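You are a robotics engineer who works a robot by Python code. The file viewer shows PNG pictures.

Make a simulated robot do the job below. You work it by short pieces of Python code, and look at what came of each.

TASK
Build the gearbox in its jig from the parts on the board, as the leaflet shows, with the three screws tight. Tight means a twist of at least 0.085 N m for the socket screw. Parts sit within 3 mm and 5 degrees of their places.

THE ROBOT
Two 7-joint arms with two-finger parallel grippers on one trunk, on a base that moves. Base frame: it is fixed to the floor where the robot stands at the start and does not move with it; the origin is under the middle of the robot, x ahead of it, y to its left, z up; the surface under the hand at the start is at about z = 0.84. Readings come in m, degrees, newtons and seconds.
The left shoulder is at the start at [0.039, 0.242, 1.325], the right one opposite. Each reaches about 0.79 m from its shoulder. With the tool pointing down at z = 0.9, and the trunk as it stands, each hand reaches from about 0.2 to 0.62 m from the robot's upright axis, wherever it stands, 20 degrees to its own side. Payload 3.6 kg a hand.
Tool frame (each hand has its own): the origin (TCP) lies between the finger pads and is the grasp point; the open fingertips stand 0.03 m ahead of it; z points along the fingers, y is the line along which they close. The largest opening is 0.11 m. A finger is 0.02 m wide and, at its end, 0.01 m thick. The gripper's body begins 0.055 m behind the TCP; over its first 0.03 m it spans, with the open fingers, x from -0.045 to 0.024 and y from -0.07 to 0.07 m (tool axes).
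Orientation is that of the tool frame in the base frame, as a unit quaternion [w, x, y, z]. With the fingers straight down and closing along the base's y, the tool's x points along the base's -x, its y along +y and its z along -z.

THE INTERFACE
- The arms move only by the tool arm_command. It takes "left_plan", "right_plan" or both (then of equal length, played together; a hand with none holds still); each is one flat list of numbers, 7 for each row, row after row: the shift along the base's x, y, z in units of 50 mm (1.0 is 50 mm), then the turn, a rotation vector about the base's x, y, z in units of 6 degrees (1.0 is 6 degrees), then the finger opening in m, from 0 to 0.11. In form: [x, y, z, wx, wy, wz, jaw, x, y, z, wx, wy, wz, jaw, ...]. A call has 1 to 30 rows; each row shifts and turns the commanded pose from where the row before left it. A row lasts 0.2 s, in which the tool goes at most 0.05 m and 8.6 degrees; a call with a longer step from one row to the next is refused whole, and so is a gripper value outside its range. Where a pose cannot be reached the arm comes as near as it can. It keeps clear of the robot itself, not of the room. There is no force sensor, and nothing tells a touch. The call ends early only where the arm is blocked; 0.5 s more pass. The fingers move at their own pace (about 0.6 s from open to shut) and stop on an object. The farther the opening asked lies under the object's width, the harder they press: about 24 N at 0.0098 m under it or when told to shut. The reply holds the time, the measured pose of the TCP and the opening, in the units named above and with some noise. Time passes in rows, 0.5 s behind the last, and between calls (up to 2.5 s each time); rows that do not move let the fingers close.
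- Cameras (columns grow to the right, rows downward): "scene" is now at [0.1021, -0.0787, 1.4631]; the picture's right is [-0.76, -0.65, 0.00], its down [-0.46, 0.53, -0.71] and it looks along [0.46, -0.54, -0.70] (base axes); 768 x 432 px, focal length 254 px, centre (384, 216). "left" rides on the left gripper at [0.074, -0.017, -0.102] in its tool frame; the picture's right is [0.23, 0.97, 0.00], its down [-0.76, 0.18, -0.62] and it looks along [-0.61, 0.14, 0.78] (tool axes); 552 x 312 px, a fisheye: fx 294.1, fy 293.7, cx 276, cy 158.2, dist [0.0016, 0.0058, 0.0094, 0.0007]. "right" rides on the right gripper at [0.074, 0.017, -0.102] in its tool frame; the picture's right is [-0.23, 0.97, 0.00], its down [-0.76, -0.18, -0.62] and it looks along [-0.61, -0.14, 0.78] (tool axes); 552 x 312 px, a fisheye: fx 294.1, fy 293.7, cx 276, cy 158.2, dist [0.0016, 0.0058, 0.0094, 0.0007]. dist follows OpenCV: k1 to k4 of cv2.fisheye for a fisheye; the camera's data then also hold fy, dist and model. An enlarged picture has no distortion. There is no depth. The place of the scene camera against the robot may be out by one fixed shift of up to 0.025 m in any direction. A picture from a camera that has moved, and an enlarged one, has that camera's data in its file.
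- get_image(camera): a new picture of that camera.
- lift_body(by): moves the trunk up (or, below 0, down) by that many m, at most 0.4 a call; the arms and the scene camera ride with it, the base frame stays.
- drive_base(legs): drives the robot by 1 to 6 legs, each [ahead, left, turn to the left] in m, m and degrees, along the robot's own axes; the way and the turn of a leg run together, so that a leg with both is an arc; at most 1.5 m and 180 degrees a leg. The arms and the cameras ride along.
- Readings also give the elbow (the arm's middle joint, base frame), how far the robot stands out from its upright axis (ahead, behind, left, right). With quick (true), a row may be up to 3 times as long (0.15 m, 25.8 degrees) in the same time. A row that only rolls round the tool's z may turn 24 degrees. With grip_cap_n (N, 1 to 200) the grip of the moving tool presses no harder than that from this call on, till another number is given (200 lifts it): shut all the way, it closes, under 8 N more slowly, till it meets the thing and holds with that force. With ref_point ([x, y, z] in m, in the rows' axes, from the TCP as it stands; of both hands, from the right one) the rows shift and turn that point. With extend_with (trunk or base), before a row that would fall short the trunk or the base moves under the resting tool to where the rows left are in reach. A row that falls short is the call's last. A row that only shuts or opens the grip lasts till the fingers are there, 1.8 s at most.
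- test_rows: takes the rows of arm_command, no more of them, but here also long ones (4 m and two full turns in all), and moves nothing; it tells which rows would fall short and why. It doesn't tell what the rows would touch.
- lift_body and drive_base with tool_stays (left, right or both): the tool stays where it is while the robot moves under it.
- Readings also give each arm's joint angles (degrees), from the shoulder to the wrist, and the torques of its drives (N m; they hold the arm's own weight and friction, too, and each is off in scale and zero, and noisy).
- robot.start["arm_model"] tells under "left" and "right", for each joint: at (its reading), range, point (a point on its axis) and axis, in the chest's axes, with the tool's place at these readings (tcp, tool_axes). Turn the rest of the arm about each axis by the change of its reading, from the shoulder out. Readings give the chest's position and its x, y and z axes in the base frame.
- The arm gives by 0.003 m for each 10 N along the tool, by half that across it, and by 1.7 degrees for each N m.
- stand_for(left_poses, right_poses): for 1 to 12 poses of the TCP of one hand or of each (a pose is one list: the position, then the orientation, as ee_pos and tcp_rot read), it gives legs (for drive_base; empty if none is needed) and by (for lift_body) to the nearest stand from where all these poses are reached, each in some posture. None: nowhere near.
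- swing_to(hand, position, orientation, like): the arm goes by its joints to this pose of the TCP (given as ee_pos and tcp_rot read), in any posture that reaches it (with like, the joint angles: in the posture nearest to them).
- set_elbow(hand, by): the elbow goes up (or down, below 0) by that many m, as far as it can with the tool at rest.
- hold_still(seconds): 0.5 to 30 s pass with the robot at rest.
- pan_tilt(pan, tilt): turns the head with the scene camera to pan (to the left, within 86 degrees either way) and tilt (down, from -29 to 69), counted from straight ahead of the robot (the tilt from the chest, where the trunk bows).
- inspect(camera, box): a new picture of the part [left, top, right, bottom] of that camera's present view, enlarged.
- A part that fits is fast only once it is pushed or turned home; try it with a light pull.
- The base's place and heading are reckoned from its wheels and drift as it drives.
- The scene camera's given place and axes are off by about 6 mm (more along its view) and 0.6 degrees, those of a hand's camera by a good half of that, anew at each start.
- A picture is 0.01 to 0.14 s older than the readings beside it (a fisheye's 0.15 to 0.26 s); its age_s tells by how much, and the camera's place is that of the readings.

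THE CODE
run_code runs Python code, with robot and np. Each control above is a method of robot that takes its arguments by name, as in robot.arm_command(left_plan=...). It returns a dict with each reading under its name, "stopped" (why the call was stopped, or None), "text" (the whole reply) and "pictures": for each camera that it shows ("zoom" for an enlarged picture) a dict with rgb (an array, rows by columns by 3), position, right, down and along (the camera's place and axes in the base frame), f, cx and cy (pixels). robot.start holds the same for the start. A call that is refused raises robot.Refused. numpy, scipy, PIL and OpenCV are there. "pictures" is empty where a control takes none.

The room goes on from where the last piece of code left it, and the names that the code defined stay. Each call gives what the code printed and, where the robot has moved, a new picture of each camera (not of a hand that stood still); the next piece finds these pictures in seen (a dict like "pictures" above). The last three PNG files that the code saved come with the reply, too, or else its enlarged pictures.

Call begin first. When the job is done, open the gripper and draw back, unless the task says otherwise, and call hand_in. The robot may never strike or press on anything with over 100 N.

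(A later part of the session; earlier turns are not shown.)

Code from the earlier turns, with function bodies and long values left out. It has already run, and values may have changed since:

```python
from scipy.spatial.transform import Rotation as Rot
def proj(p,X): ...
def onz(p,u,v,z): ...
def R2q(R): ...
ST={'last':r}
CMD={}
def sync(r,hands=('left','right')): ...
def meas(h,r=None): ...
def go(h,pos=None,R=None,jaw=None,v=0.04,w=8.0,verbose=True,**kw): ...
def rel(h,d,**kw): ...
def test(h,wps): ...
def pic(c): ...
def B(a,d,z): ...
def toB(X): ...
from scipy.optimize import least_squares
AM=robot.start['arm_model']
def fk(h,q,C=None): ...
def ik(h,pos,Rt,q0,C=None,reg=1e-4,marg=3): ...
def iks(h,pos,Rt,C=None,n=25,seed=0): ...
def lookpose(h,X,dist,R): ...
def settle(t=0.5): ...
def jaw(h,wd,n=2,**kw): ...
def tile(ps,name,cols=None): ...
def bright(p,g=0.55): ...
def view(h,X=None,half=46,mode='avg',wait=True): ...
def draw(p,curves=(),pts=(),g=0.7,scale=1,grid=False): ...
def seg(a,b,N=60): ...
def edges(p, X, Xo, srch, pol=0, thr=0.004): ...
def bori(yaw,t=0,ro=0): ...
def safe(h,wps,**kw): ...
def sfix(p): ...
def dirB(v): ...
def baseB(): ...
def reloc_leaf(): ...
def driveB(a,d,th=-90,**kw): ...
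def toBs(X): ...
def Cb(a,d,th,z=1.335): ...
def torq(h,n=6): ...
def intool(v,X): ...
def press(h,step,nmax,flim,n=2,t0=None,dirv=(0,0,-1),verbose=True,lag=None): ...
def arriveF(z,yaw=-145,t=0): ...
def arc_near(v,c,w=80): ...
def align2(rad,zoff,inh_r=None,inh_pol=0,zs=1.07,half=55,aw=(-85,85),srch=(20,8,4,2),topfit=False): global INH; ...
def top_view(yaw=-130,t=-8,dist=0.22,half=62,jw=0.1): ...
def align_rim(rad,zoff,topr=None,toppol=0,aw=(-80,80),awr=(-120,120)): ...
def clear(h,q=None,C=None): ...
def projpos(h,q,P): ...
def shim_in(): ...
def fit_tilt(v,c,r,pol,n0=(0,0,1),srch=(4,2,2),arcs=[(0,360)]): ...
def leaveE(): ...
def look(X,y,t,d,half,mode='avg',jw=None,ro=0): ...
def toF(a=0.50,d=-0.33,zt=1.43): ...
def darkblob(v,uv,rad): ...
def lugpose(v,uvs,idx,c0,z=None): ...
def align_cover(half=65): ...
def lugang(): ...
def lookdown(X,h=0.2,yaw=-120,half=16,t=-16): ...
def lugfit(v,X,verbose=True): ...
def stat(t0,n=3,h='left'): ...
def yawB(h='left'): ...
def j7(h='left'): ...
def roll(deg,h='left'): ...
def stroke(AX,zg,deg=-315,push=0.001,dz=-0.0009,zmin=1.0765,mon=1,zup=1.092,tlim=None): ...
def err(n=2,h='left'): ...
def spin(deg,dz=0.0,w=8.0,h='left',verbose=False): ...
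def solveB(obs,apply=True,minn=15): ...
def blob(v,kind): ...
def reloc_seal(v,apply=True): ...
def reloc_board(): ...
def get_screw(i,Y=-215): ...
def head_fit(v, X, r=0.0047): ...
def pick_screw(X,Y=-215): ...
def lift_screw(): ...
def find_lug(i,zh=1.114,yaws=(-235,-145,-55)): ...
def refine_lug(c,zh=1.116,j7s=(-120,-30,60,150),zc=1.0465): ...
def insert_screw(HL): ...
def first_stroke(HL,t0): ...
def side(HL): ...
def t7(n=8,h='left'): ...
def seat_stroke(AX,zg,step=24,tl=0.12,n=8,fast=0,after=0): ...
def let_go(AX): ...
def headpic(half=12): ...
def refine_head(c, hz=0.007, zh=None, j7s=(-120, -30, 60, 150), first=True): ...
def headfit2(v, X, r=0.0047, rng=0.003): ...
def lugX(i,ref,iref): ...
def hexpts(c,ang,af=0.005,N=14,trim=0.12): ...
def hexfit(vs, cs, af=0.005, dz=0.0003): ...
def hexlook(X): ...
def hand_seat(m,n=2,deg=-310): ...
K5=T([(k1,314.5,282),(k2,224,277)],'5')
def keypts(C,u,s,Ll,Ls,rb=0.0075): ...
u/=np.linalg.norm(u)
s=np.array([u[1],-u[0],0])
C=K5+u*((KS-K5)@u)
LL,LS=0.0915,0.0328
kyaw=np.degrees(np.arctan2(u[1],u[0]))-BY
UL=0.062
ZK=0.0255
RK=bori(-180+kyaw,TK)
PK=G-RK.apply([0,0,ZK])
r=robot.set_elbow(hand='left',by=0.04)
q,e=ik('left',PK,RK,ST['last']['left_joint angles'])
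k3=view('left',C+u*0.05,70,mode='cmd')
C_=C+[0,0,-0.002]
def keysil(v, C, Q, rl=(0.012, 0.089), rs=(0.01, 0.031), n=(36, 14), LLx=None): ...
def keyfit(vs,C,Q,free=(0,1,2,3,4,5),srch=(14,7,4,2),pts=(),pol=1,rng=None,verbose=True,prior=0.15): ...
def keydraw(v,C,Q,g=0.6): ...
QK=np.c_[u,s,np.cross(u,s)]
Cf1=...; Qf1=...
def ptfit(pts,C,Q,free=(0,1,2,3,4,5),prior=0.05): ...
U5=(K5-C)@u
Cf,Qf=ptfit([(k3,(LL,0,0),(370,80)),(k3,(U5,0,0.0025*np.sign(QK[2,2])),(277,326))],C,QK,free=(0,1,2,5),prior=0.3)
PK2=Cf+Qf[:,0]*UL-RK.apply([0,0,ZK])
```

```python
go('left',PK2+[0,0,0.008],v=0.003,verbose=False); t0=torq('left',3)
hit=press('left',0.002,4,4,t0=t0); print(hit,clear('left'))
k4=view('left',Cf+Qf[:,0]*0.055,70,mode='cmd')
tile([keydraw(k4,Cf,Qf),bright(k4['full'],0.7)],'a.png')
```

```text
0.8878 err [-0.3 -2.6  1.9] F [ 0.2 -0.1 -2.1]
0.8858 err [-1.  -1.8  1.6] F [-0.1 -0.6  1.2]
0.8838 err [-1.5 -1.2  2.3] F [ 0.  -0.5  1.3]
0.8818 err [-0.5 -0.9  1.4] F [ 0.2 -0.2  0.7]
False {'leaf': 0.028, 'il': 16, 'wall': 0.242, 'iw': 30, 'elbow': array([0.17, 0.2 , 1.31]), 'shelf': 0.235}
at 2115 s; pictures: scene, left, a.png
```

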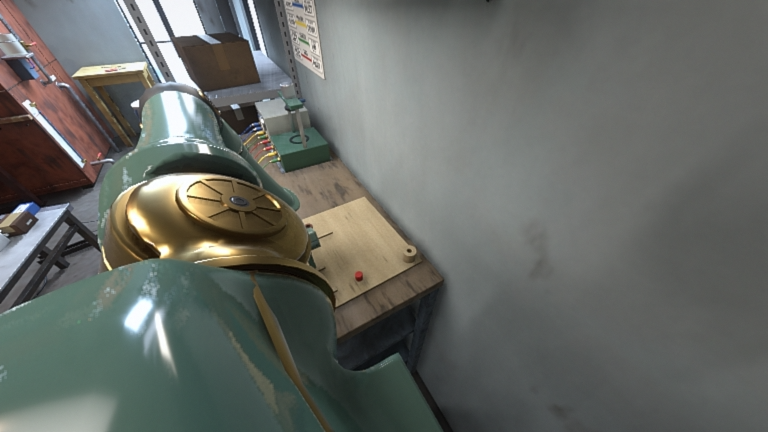

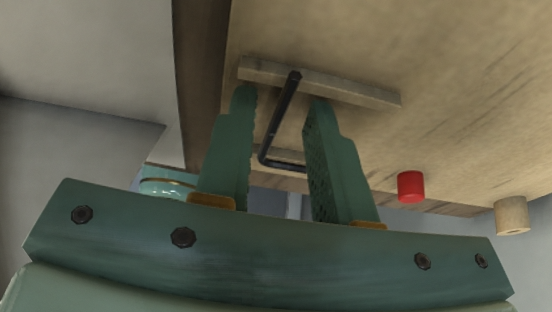

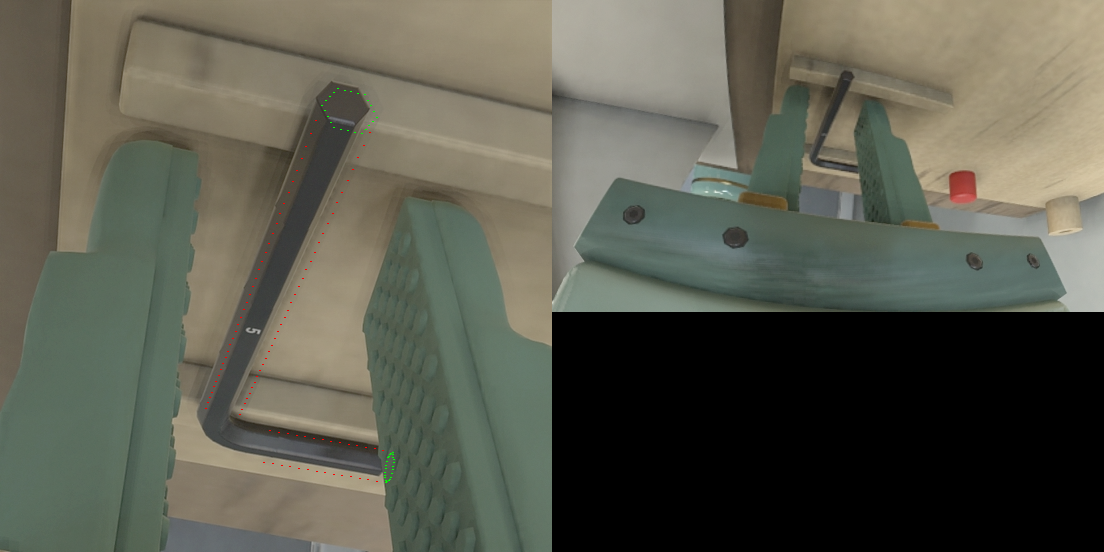

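```python
rel('left',-s*0.0006+[0,0,-0.0006],verbose=False); jaw('left',0.010,3); jaw('left',0.0,4,grip_cap_n=200); print('grip',ST['last']['left_grip_width'])
KPICK=(toB(CMD['left'][0]),kyaw,toB(meas('left')[0]))
k5=view('left',Cf+Qf[:,0]*0.055,70,mode='cmd')
rel('left',[0,0,0.012],v=0.003,verbose=False); rel('left',[0,0,0.03],v=0.01,verbose=False); print('grip',ST['last']['left_grip_width'],clear('left'))
k6=view('left',Cf+Qf[:,0]*0.055+[0,0,0.042],70,mode='cmd')
tile([bright(k5,0.6),bright(k6,0.6)],'a.png')
```

```text
grip 0.0045
grip 0.0045 {'leaf': 0.034, 'il': 17, 'wall': 0.242, 'iw': 30, 'elbow': array([0.16, 0.16, 1.34]), 'shelf': 0.235}
at 2122 s; pictures: scene, left, a.png
```

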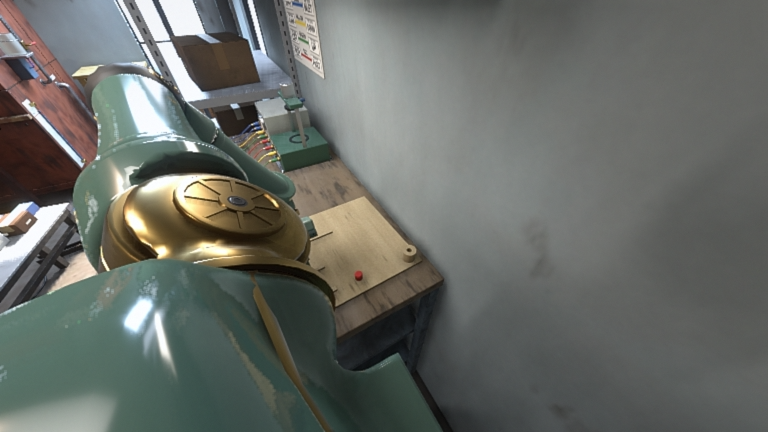

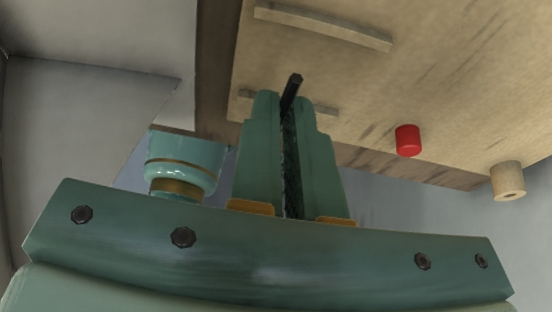

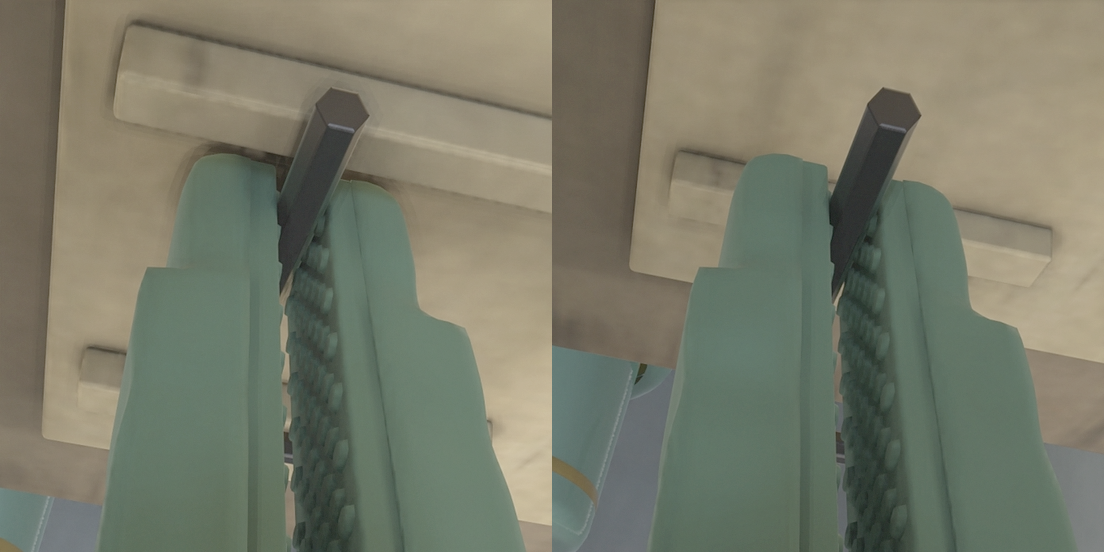

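```python
KU=RK.inv().apply(u); KS_=RK.inv().apply(s); KC=np.array([0,0,ZK])-UL*KU; KQ=np.c_[KU,KS_,np.cross(KU,KS_)]; print(KC,KQ)
KC0,KQ0=KC.copy(),KQ.copy()
ok=leaveE() and toF(); print(ok,baseB(),ST['last']['left_grip_width'])
print(ST['last']['left_joint angles'],ST['last']['right_joint angles'],np.round(toB(CMD['left'][0]),3),np.round(toB(CMD['right'][0]),3))
print(AM['left']['range'],AM['right']['range'])
```

```text
[-0.0547  0.      0.0546] [[ 0.8829  0.      0.4695]
 [-0.      1.      0.    ]
 [-0.4695 -0.      0.8829]]
reloc n 559 shift mm [-5.9 -1.8] yaw -0.2 med px 0.41
base in bench [  0.4701  -0.4355 -90.1537]
reloc n 575 shift mm [ 4.3 -3.3] yaw -0.1 med px 0.13
base in bench [  0.4898  -0.3254 -90.5578]
True [  0.4898  -0.3254 -90.5578] 0.0045
[35.2, 145.2, -50.7, 128.2, 147.4, -76.5, 12.1] [-12.8, 17.6, -31.7, 139.6, 25.3, -74.6, 25.1] [ 0.994 -0.162  1.344] [ 0.421 -0.014  1.133]
[[-66.0, 170.0], [-23.0, 147.0], [-147.0, 147.0], [2.0, 144.0], [-164.0, 164.0], [-164.0, 164.0], [-172.0, 172.0]] [[-66.0, 170.0], [-23.0, 147.0], [-147.0, 147.0], [2.0, 144.0], [-164.0, 164.0], [-164.0, 164.0], [-172.0, 172.0]]
at 2151 s; pictures: scene, right, left, 3168_zoom.png, 3173_zoom.png
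```

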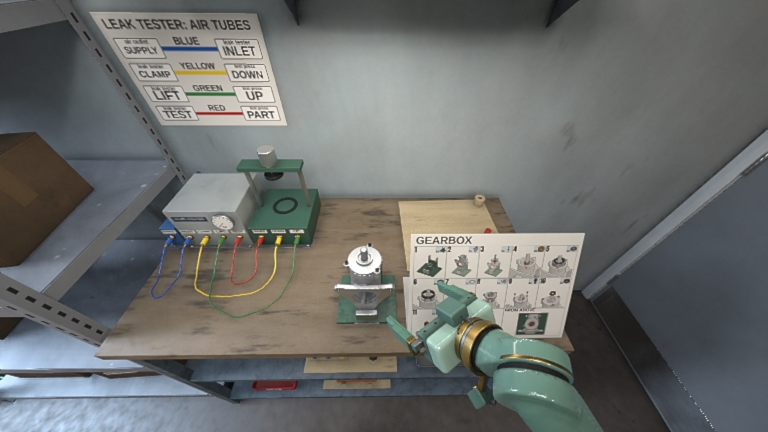

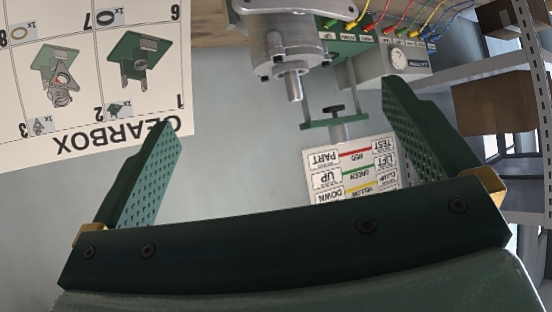

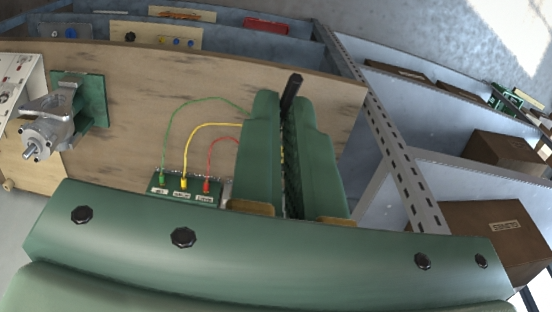

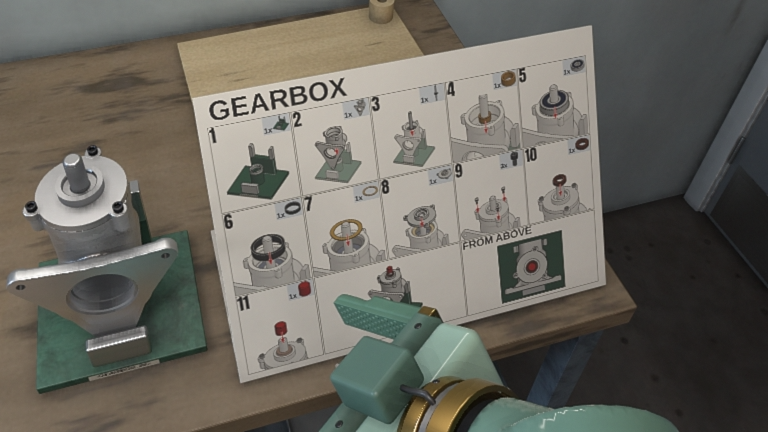

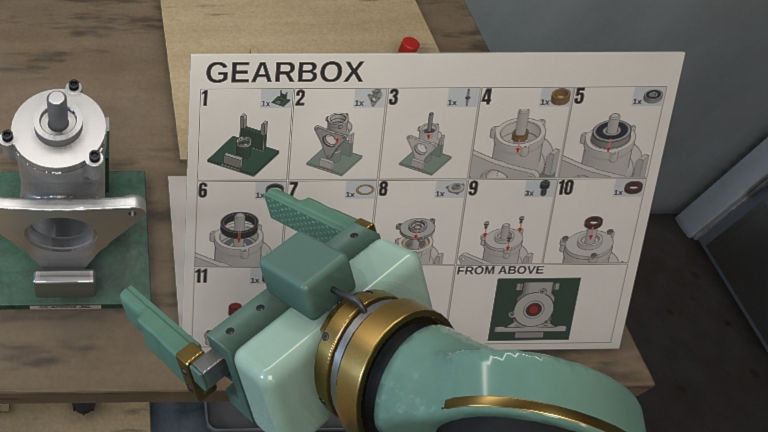

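```python
def keyQ(yaw,tilt=0):
    R=bori(yaw,tilt); u=R.apply([-1,0,0]); s=R.apply([0,0,1]); return np.c_[u,s,np.cross(u,s)]
def leftfor(C,Q):
    R=Rot.from_matrix(Q@KQ.T); return C-R.apply(KC),R
ZR=0.016
def rightfor(C,Q,back=0):
    R=Rot.from_matrix(np.c_[-Q[:,0],Q[:,2],Q[:,1]]); return C-Q[:,1]*(ZR+back),R
for ab in (0.50,0.60):
  CC=Cb(ab,-0.33,-90,1.43)
  for yaw in (60,80,100):
    C=B(ab+0.10,0.05,1.15); Q=keyQ(yaw)
    for h,w_ in (('left',leftfor(C,Q)),('right',rightfor(C,Q))):
        q=np.array(ST['last'][h+'_joint angles'],float)
        # follow from a plain tool-down pose
        q,e=ik(h,B(ab+(0.25 if h=='left' else -0.1),0.05,1.2),bori(-90),[60,20,-65,85,100,-120,90] if h=='left' else q,CC)
        P0,R0,_=fk(h,q,CC); R0=Rot.from_matrix(R0); rv=(w_[1]*R0.inv()).as_rotvec()
        for t in np.linspace(0.1,1,10): q,e=ik(h,P0+(w_[0]-P0)*t,Rot.from_rotvec(rv*t)*R0,q,CC)
        print(ab,yaw,h,np.round(q),round(e,4),np.round(toB(fk(h,q,CC)[2][3]),2))
```

```text
0.5 60 left [  6.  45. -26. 101. 157. -78.  15.] 0.0 [ 0.95 -0.26  1.2 ]
0.5 60 right [  49.  -15.  -54.   80.  106. -161.  -12.] 0.0 [ 0.36 -0.07  1.25]
0.5 80 left [-12.  43. -19. 116. 141. -48.   6.] 0.0 [ 0.95 -0.33  1.2 ]
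0.5 80 right [  49.  -15.  -54.   80.  106. -161.  -32.] 0.0 [ 0.36 -0.07  1.25]
0.5 100 left [ -8.  53. -44. 127.  43.  13.  69.] 0.0 [ 0.98 -0.31  1.23]
0.5 100 right [ -8. -20. -29. 117.  20. -79. 169.] 0.1616 [ 0.38 -0.33  1.14]
0.6 60 left [  6.  45. -26. 101. 157. -78.  15.] 0.0 [ 1.05 -0.26  1.2 ]
0.6 60 right [  49.  -15.  -54.   80.  106. -161.  -12.] 0.0 [ 0.46 -0.07  1.25]
0.6 80 left [-12.  43. -19. 116. 141. -48.   6.] 0.0 [ 1.05 -0.33  1.2 ]
0.6 80 right [  49.  -15.  -54.   80.  106. -161.  -32.] 0.0 [ 0.46 -0.07  1.25]
0.6 100 left [ -8.  53. -44. 127.  43.  13.  69.] 0.0 [ 1.08 -0.31  1.23]
0.6 100 right [ -8. -20. -29. 117.  20. -79. 169.] 0.1616 [ 0.48 -0.33  1.14]
at 2151 s; pictures: none, as the robot has not moved
```

```python
r=safe('left',[(B(0.85,-0.02,1.30),bori(-110))],v=0.03)
r=safe('right',[(B(0.40,0.0,1.22),bori(-55,45)),(B(0.36,0.03,1.24),bori(-45,0))],v=0.02); print(np.round(toB(ST['last']['right_elbow']),2))
ok=driveB(0.58,-0.33); settle(); reloc_leaf(); sync(ST['last']); print(ST['last']['right_joint angles'])
```

```text
left t=2152.7 pos=[ 1.222  -0.2939  1.3005] err_mm=[ 0.4 -0.   0.5] rot_err=[-0.11  0.2   0.02] grip=0.0045 q=[-6.2, 121.4, 4.0, 129.3, 135.6, -79.9, 41.1] stop=None
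NOT IN REACH right hand would fall short: row 1, 2 (row 1: joint 4 at its end (1 is at the shoulder); short by 0.058 m and 6.0 degrees; another posture of the arm reaches the last pose; with extend_with the robot looks for a place from which the rows are in reach)
[ 0.17 -0.35  1.13]
reloc n 605 shift mm [ 1.5 -0.5] yaw 0.05 med px 0.17
base in bench [  0.5811  -0.3359 -90.205 ]
[-12.8, 17.6, -31.7, 139.5, 25.3, -74.5, 25.0]
at 2155 s; pictures: scene, right, left, 3181_zoom.png
```

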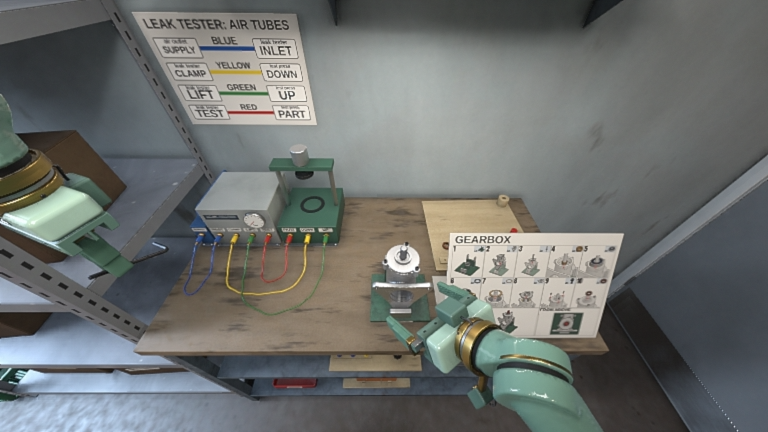

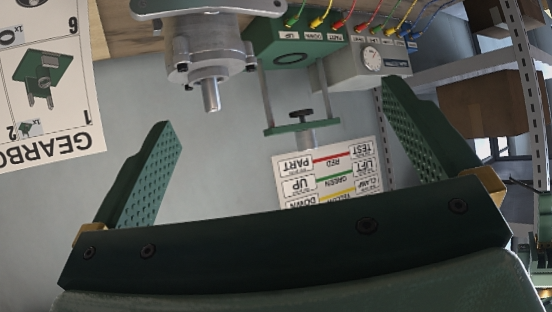

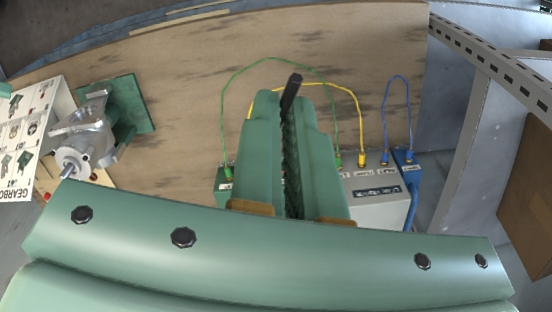

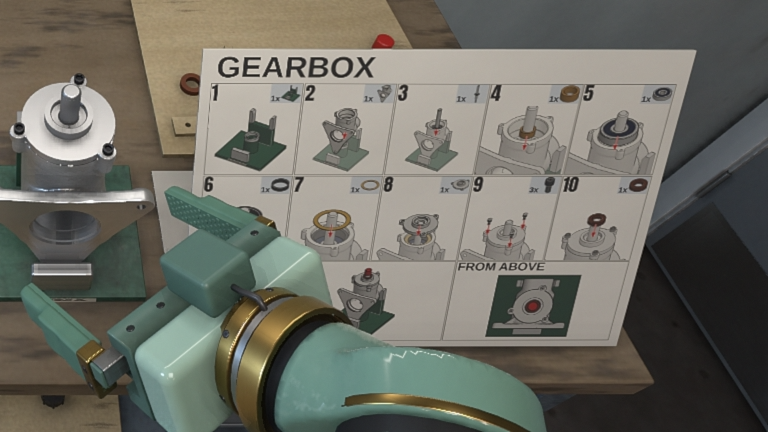

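```python
for wps in ([(B(0.56,0.05,1.20),bori(-55,50)),(B(0.58,0.09,1.24),bori(-55,25)),(B(0.55,0.08,1.25),bori(-45,0))],):
    print(test('right',wps)['text'])
    q=np.array(ST['last']['right_joint angles'],float)
    for w_ in wps: q,e=ik('right',w_[0],w_[1],q); print(np.round(q),round(e,4),clear('right',q))
S=iks('right',B(0.55,0.08,1.2),bori(-45,0)); 
for s_ in S[:12]: print(s_ if not isinstance(s_,np.ndarray) else np.round(s_))
```

```text
every row is in reach
[  10.    3.  -33.  133.   41. -107.   38.] 0.0 {'leaf': 0.143, 'il': 35, 'wall': 0.511, 'iw': 35, 'elbow': array([ 0.34, -0.23,  1.13]), 'shelf': 0.429}
[  46.    5.  -44.  112.   93. -148.   87.] 0.0 {'leaf': 0.161, 'il': 35, 'wall': 0.471, 'iw': 35, 'elbow': array([ 0.34, -0.07,  1.22]), 'shelf': 0.326}
[  71.   13.  -63.   97.  133. -149.   92.] 0.0 {'leaf': 0.158, 'il': 35, 'wall': 0.463, 'iw': 31, 'elbow': array([ 0.3 , -0.01,  1.34]), 'shelf': 0.264}
(np.float64(27.78818871485103), array([  67.2947,   14.5069,  -68.0998,   96.6287,  119.3272, -136.2118,   80.6864]), array([ 0.6804, -0.1501,  1.3166]))
(np.float64(26.73454951998059), array([ 109.3034,   11.3668, -120.2655,   96.6355,  127.4961,  -73.907 ,   51.9874]), array([ 0.692 , -0.1659,  1.5145]))
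(np.float64(17.0590614402729), array([  62.241 ,   12.2015,  -61.6821,   96.6278,  121.7615, -146.9409,   86.1945]), array([ 0.6932, -0.1448,  1.2936]))
(np.float64(12.42411766684674), array([ 119.9599,    3.2467, -134.5759,   96.6384,  138.2732,  -58.0911,   39.6771]), array([ 0.7347, -0.1602,  1.5643]))
(np.float64(3.0048592922777857), array([ 111.5678,    9.9935, -123.2086,   96.6907,  -89.9194,   70.5681, -168.9951]), array([ 0.6991, -0.1652,  1.5253]))
(np.float64(3.001016557447997), array([  57.4655,    9.3325,  -55.4737,   96.6259,  127.6965, -160.999 ,   95.0575]), array([ 0.7092, -0.139 ,  1.2723]))
(np.float64(3.0000134336068527), array([ 111.5181,   10.025 , -123.144 ,   96.6885,  -90.0042,   70.6418, -169.    ]), array([ 0.699 , -0.1652,  1.5251]))
(np.float64(3.000004344174016), array([ 111.484 ,   10.0468, -123.0994,   96.6885,  -90.0643,   70.6916, -169.    ]), array([ 0.6988, -0.1652,  1.5249]))
(np.float64(3.0000002926367983), array([ 111.4503,   10.0684, -123.0553,   96.6885,  -90.1238,   70.7407, -169.    ]), array([ 0.6987, -0.1652,  1.5247]))
at 2155 s; pictures: scene
```

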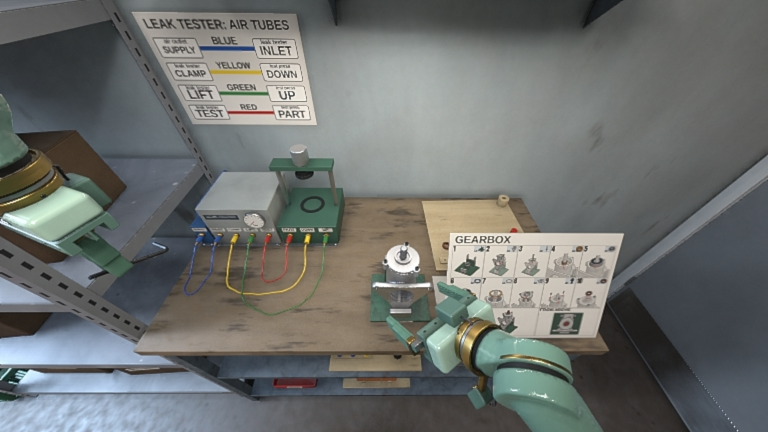

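```python
r=safe('right',[(B(0.56,0.05,1.20),bori(-55,50)),(B(0.58,0.09,1.24),bori(-55,25)),(B(0.52,0.08,1.25),bori(-45,0))],v=0.02)
YH=65; CH=B(0.70,0.09,1.13); QH=keyQ(YH); wl=leftfor(CH,QH)
print(np.round(toB(wl[0]),3),np.round(dirB(wl[1].apply([0,0,1])),2),np.round(dirB(wl[1].apply([1,0,0])),2))
mid=(B(0.83,0.06,1.22),Rot.from_rotvec((wl[1]*CMD['left'][1].inv()).as_rotvec()*0.5)*CMD['left'][1])
print(np.degrees(np.linalg.norm((wl[1]*CMD['left'][1].inv()).as_rotvec())),test('left',[mid,wl])['text'])
q=np.array(ST['last']['left_joint angles'],float)
for w_ in (mid,wl): q,e=ik('left',w_[0],w_[1],q); print(np.round(q),round(e,4),np.round(toBs(np.array(fk('left',q)[2])[[3,5]]),2))
```

```text
right t=2159.6 pos=[ 0.8779 -0.3064  1.2502] err_mm=[-0.7 -0.1  0.2] rot_err=[ 0.06  0.1  -0.05] grip=0.1103 q=[78.2, 21.4, -72.6, 101.3, 128.8, -131.9, 80.1] stop=None
[0.752 0.032 1.13 ] [-1.    0.05  0.  ] [-0.05 -1.   -0.  ]
92.20266990034648 left hand would fall short: row 2 (row 2: joint 1, 5 at its end (1 is at the shoulder); short by 0.112 m and 42.0 degrees; another posture of the arm reaches the last pose; with extend_with the robot looks for a place from which the rows are in reach)
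[-63. 116.  42. 106. 161. -57.  12.] 0.0019 [[ 1.1  -0.16  1.48]
 [ 0.96  0.07  1.36]]
[-63. 117.  28. 126. 161. -14.  -1.] 0.11 [[ 1.09 -0.16  1.48]
 [ 0.91 -0.03  1.29]]
at 2160 s; pictures: scene, right
```

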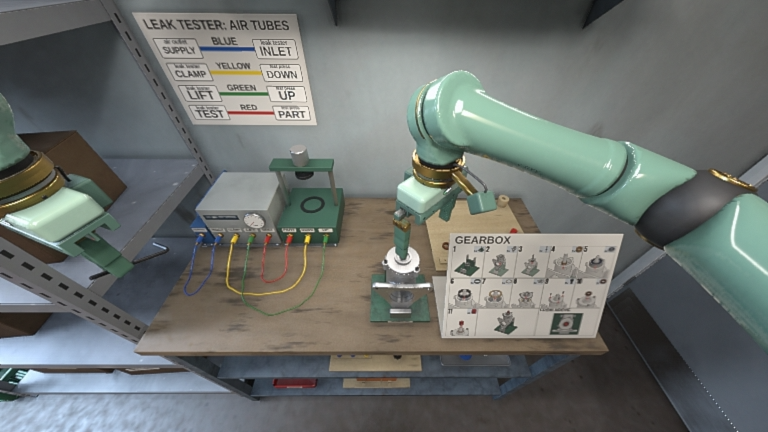

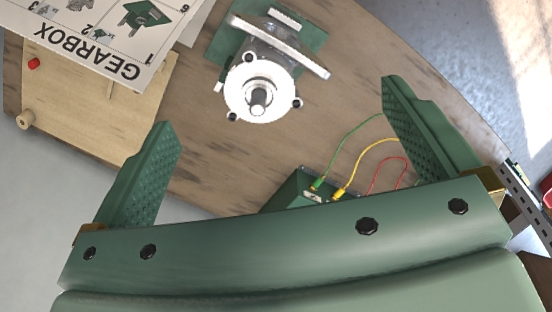

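```python
r=safe('left',[(B(0.80,0.10,1.22),bori(-115))],v=0.02); print(np.round(toB(ST['last']['left_elbow']),2))
r=robot.set_elbow(hand='left',by=-0.2); ST['last']=r; print(r['left_joint angles'],np.round(toB(r['left_elbow']),2),err())
mid=(B(0.78,0.07,1.18),Rot.from_rotvec((wl[1]*CMD['left'][1].inv()).as_rotvec()*0.5)*CMD['left'][1])
print(test('left',[mid,wl])['text'])
q=np.array(ST['last']['left_joint angles'],float)
for w_ in (mid,wl): q,e=ik('left',w_[0],w_[1],q); print(np.round(q),round(e,4),np.round(toBs(np.array(fk('left',q)[2])[[3,5]]),2))
```

```text
left t=2162.9 pos=[ 1.1456 -0.3983  1.2201] err_mm=[ 1.3 -1.6  0.1] rot_err=[0.   0.   0.26] grip=0.0045 q=[-56.6, 145.6, 41.2, 105.7, 129.9, -67.3, 46.9] stop=None
[ 0.98 -0.07  1.56]
[-64.6, 139.5, 53.8, 105.8, 125.8, -78.7, 54.0] [ 1.01 -0.07  1.52] (array([1.1, 1.5, 0.2]), array([0.  , 0.  , 0.11]))
left hand would fall short: row 1, 2 (row 1: joint 1, 5 at its end (1 is at the shoulder); short by 0.004 m and 4.0 degrees; another posture of the arm reaches the last pose; with extend_with the robot looks for a place from which the rows are in reach)
[-63. 129.  35. 109. 161. -39.   3.] 0.0145 [[ 1.06 -0.11  1.5 ]
 [ 0.9   0.07  1.33]]
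[-63. 117.  28. 126. 161. -14.  -1.] 0.1092 [[ 1.1  -0.16  1.47]
 [ 0.91 -0.03  1.29]]
at 2165 s; pictures: scene, left
```

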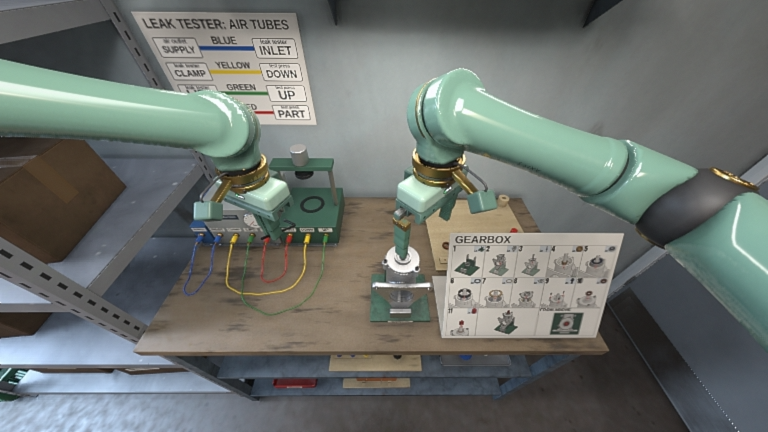

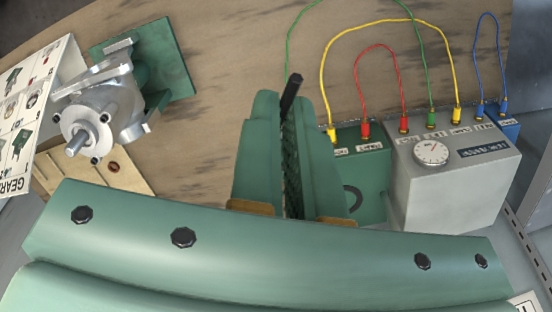

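```python
q0=np.array(ST['last']['left_joint angles'],float)
Pt,Rt=B(0.86,0.04,1.25),bori(-115)
for seed in ([60,60,-60,110,130,-110,50],[30,70,-30,110,130,-130,50],[60,100,-80,110,130,-90,50],[10,80,0,110,130,-130,50]):
    q1,e=ik('left',Pt,Rt,seed); tr=[fk('left',q0+(q1-q0)*t) for t in np.linspace(0,1,11)]
    Pp=toBs(np.array([x[0] for x in tr])); El=toBs(np.array([x[2][3] for x in tr]))
    print(np.round(q1),round(e,4),'tcp',np.round(Pp.min(0),2),np.round(Pp.max(0),2),'elbow',np.round(El.min(0),2),np.round(El.max(0),2))
```

```text
[  75.   61.  -69.  120.  131. -124.   76.] 0.0 tcp [ 0.8  -0.01  1.22] [1.06 0.1  1.29] elbow [ 1.01 -0.28  1.38] [ 1.14 -0.07  1.56]
[  61.   57.  -51.  120.  136. -140.   85.] 0.0 tcp [ 0.8  -0.02  1.22] [1.06 0.1  1.29] elbow [ 1.01 -0.28  1.35] [ 1.13 -0.07  1.55]
[  86.   63.  -82.  120.  128. -115.   71.] 0.0 tcp [ 0.8  -0.01  1.22] [1.07 0.1  1.3 ] elbow [ 1.01 -0.29  1.39] [ 1.14 -0.07  1.57]
[  57.   55.  -46.  120.  139. -146.   90.] 0.0 tcp [ 0.8  -0.03  1.22] [1.05 0.1  1.29] elbow [ 1.01 -0.28  1.33] [ 1.13 -0.07  1.55]
at 2165 s; pictures: none, as the robot has not moved
```

```python
ps=sfix(pic('scene')); pl=view('left')
cur=[seg(B(a_,d_,0.0),B(a_,d_,1.6),200) for a_,d_ in [(1.2,0.1),(1.3,0.1),(1.3,0.2),(1.4,0.1)]]
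tile([draw(ps,cur,g=0.7),draw(pl,cur,g=0.8)],'a.png')
print(np.round(toB(onz(ps,135,352,0.841)),3),np.round(toB(onz(ps,222,197,0.841)),3))
```

```text
[ 1.245 -0.     0.841] [1.297 0.623 0.841]
at 2165 s; pictures: scene, a.png
```

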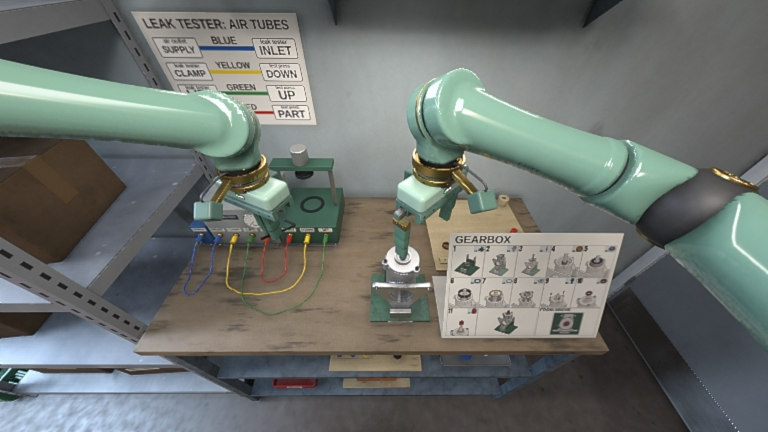

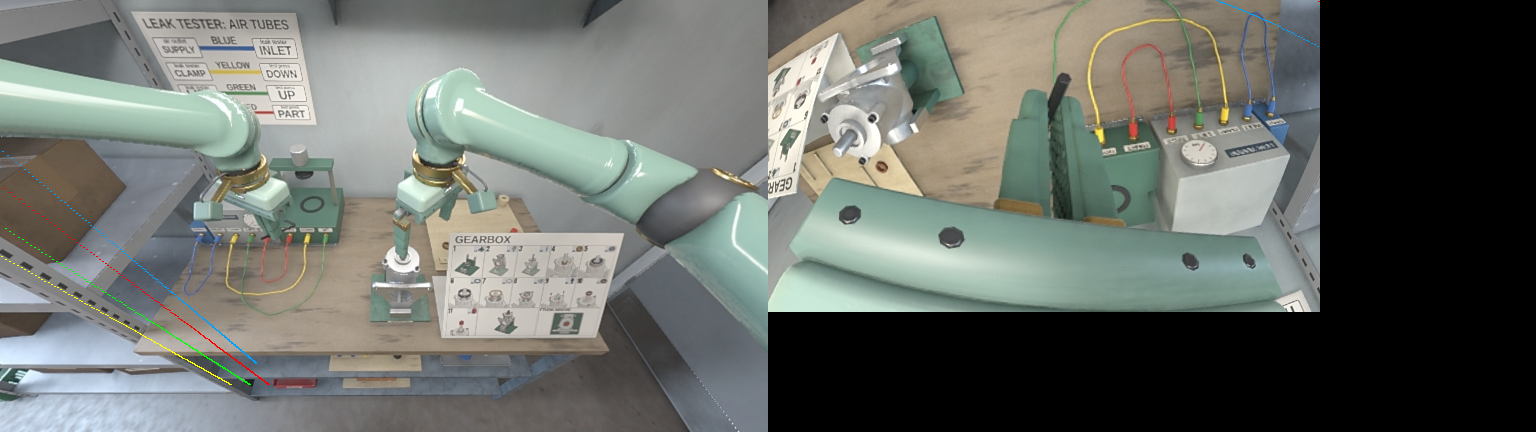

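```python
r=robot.swing_to(hand='left',position=[float(x) for x in Pt],orientation=[float(x) for x in R2q(Rt)],like=[61,57,-51,120,136,-140,85]); print(r['stopped'],r['left_joint angles'],r['left_grip_width']); sync(r,('left',)); print(np.round(toB(CMD['left'][0]),3))
mid=(B(0.80,0.05,1.18),Rot.from_rotvec((wl[1]*CMD['left'][1].inv()).as_rotvec()*0.5)*CMD['left'][1])
print(test('left',[mid,wl])['text'])
q=np.array(ST['last']['left_joint angles'],float)
for w_ in (mid,wl): q,e=ik('left',w_[0],w_[1],q); print(np.round(q),round(e,4),np.round(toBs(np.array(fk('left',q)[2])[[3,5]]),2))
```

```text
None [63.0, 57.9, -54.4, 120.4, 134.4, -136.5, 83.3] 0.0045
[0.86  0.039 1.25 ]
every row is in reach
[ 35.  58. -40. 107. 130. -88.  44.] 0.0 [[ 1.08 -0.19  1.29]
 [ 0.93  0.06  1.31]]
[  6.  36. -18.  91. 152. -85.  20.] 0.0 [[ 1.   -0.26  1.18]
 [ 0.94  0.02  1.13]]
at 2170 s; pictures: scene, left
```

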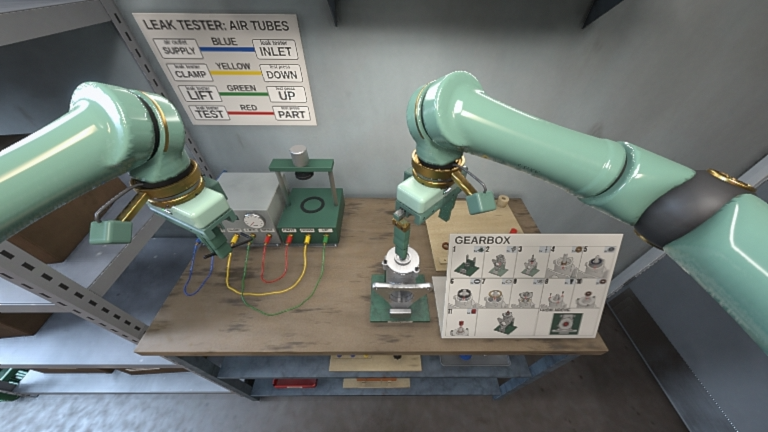

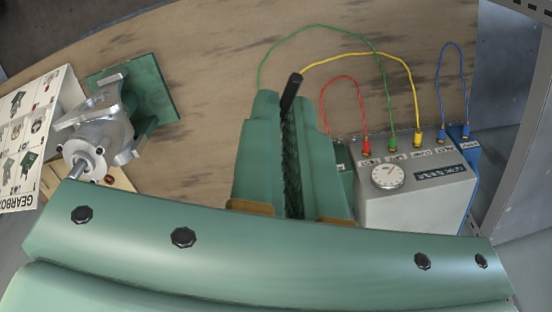

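```python
r=safe('left',[mid,wl],v=0.02,w=6)
XH=CH+QH[:,1]*0.01+QH[:,0]*0.012
w_=lookpose('right',XH,0.22,bori(YH-90,25)); print(np.round(toB(w_[0]),3),test('right',[w_])['text'])
r=safe('right',[w_],v=0.02)
if r:
    h1=view('right',XH+QH[:,0]*0.02,70)
    tile([keydraw(h1,CH,QH),bright(h1['full'],0.7)],'a.png')
```

```text
left t=2173.3 pos=[ 1.1157 -0.3202  1.1303] err_mm=[ 1.  -1.1  0.3] rot_err=[0.29 0.03 0.38] grip=0.0045 q=[5.2, 34.5, -15.7, 91.4, 150.9, -86.9, 21.8] stop=None
[0.657 0.064 1.211] every row is in reach
right t=2175.5 pos=[ 1.0128 -0.3264  1.2115] err_mm=[-2.1 -1.1  0.5] rot_err=[-0.02 -0.08 -0.32] grip=0.1103 q=[55.4, 6.4, -60.0, 103.5, 89.4, -115.3, 50.7] stop=None
at 2176 s; pictures: scene, right, left, a.png
```

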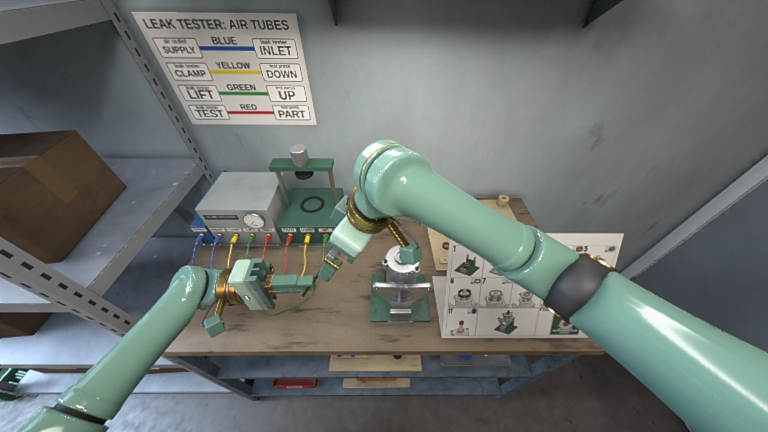

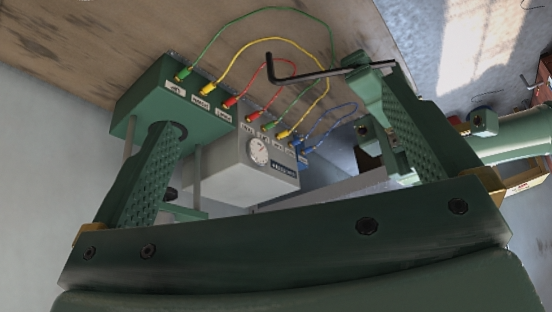

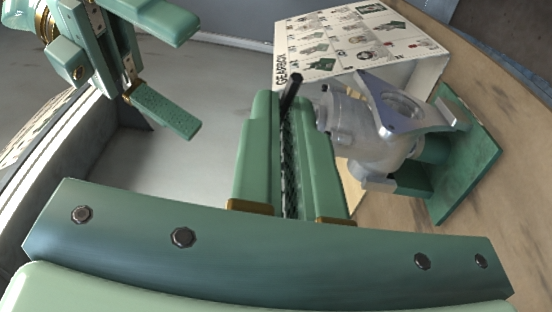

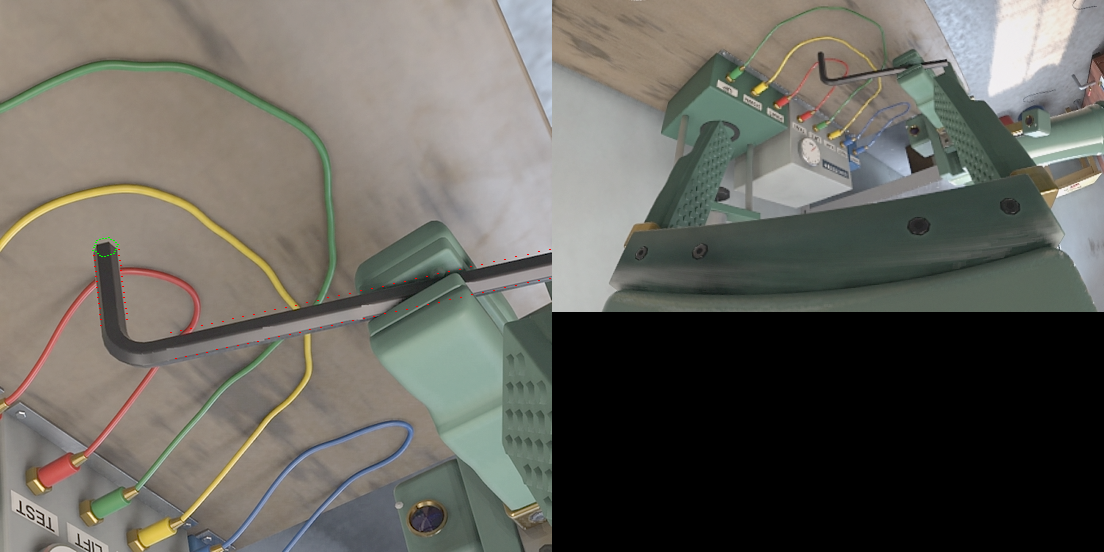

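```python
wr=rightfor(CH,QH,0.06); print(test('right',[(CMD['right'][0]+[0,0,0.02],None),(wr[0]+[0,0,0.02],wr[1]),wr,rightfor(CH,QH,0)])['text'])
jaw('right',0.028,3)
r=safe('right',[(CMD['right'][0]+[0,0,0.015],None),(wr[0]+[0,0,0.015],wr[1]),wr],v=0.015)
if r:
    go('right',rightfor(CH,QH,0.04)[0],v=0.004)
    h2=view('right',CH+QH[:,0]*0.012+QH[:,1]*0.01,40,mode='cmd')
    Cf,Qf=keyfit([h1,h2],CH,QH,srch=(10,6,3,2),rng=[dict(rl=(0.012,0.045)),dict(rl=(0.012,0.03))],pts=[(h1,(0,LS,0),(105.5,249))])
    tile([keydraw(h2,CH,QH),keydraw(h2,Cf,Qf),keydraw(h1,Cf,Qf)],'a.png')
```

```text
every row is in reach
right t=2180.4 pos=[ 1.0486 -0.362   1.2077] err_mm=[-1.5 -0.4  1.7] rot_err=[ 0.15 -0.06 -0.15] grip=0.029 q=[70.9, -13.6, -67.6, 65.4, 108.7, -132.3, -35.1] stop=None
right t=2182.5 pos=[ 1.0491 -0.3608  1.1861] err_mm=[-1.   0.8  0.1] rot_err=[ 0.15 -0.06 -0.25] grip=0.029 q=[68.3, -13.4, -68.0, 65.2, 104.8, -130.0, -37.3] stop=None
key moved [-0.2  -1.26  0.12] rot [ 0.81 -0.55 -0.31] med [0.13, 0.1] [85, 38] [array([-1.1, -0.2])]
at 2183 s; pictures: scene, right, a.png
```

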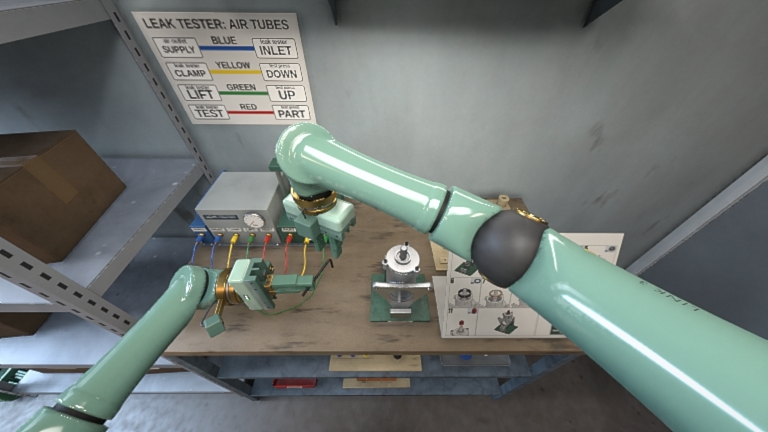

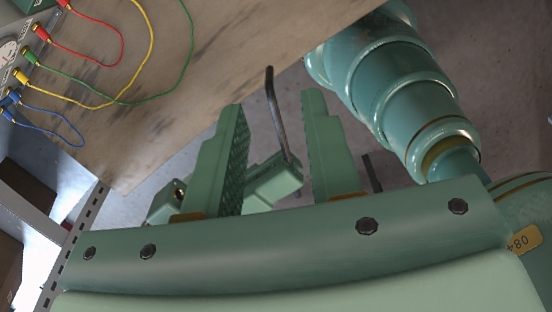

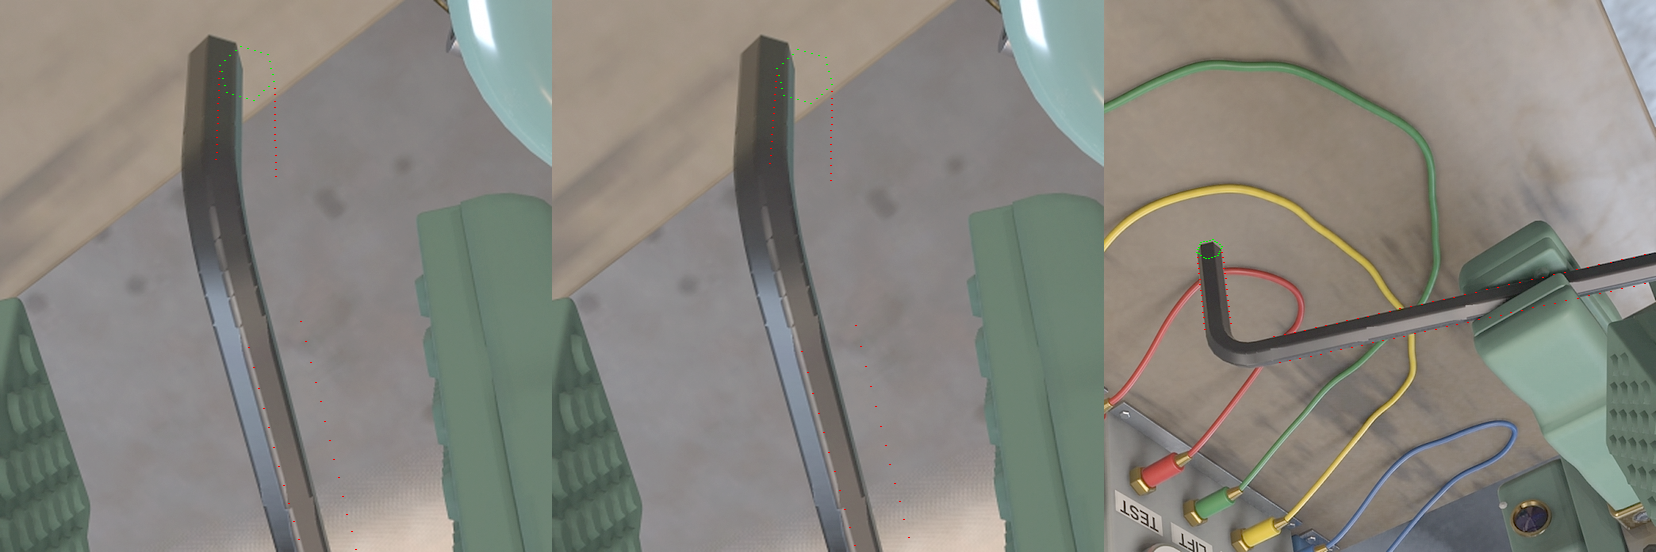

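```python
Cf,Qf=ptfit([(h1,(0,LS,0),(105.5,249)),(h2,(0,LS,0),(215,63))],CH,QH,free=(0,1,2))
Cf,Qf=keyfit([h1,h2],Cf,Qf,srch=(6,4,3,2),rng=[dict(rl=(0.012,0.045)),dict(rl=(0.012,0.03))],pts=[(h1,(0,LS,0),(105.5,249)),(h2,(0,LS,0),(215,63))],prior=0.5)
print(np.round(QH.T@(Cf-CH)*1000,2),np.round(Rot.from_matrix(QH.T@Qf).as_rotvec(degrees=True),2))
tile([keydraw(h2,Cf,Qf),keydraw(h1,Cf,Qf)],'a.png')
```

```text
moved [-0.56  2.94 -3.2 ] res [-1.1 -0.5 -0.2  0.5]
key moved [-0.21 -1.38  0.19] rot [-0.32 -0.66 -0.5 ] med [0.15, 0.12] [93, 100] [array([-0.3,  3.7]), array([-0.1,  6.4])]
[-0.76  1.56 -3.01] [-0.32 -0.66 -0.5 ]
at 2183 s; pictures: a.png
```

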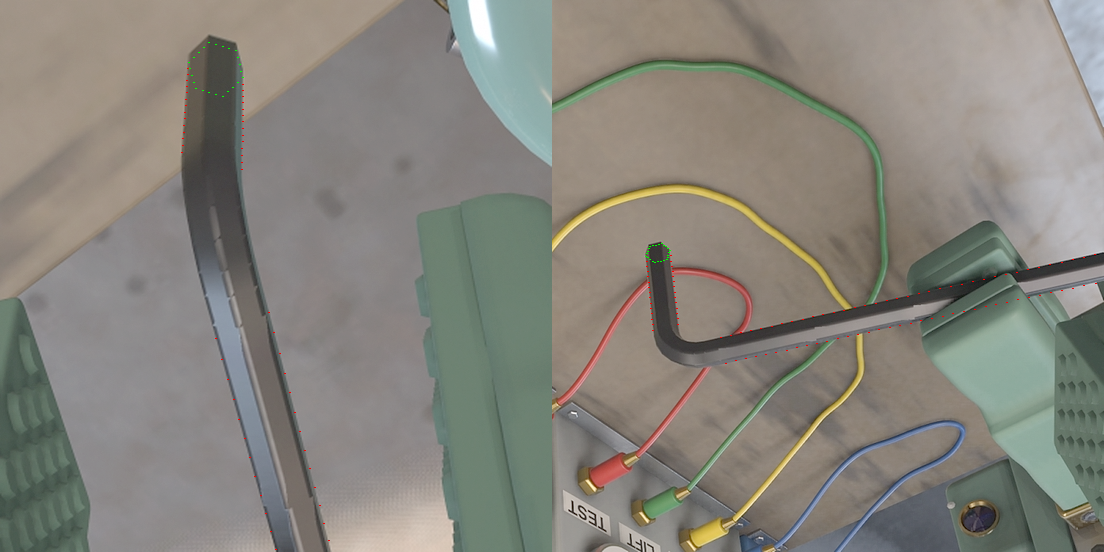

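```python
LS=0.034; ZR=0.013
wr=rightfor(Cf,Qf,0); print(test('right',[rightfor(Cf,Qf,0.03),wr])['text'])
r=safe('right',[rightfor(Cf,Qf,0.03),rightfor(Cf,Qf,0.008)],v=0.005,verbose=False); go('right',wr[0],wr[1],v=0.003)
h3=view('right',Cf+Qf[:,0]*0.008+Qf[:,1]*0.012,45,mode='cmd')
C3,Q3=keyfit([h3],Cf,Qf,free=(0,2),srch=(14,6,3,2),rng=[dict(rl=(0.012,0.022))],prior=0.5); print(np.round(intool(h3,C3)*1000,2))
tile([keydraw(h3,C3,Q3),bright(h3['full'],0.7)],'a.png')
```

```text
every row is in reach
right t=2185.8 pos=[ 1.0502 -0.3631  1.1434] err_mm=[-1.6  1.1  2. ] rot_err=[-0.04 -0.    0.22] grip=0.029 q=[63.6, -14.2, -68.6, 61.5, 95.9, -123.1, -45.7] stop=None
key moved [0.59 0.   0.26] rot [0. 0. 0.] med [0.23] [100] []
[-0.59  0.26 13.  ]
at 2186 s; pictures: scene, right, a.png
```

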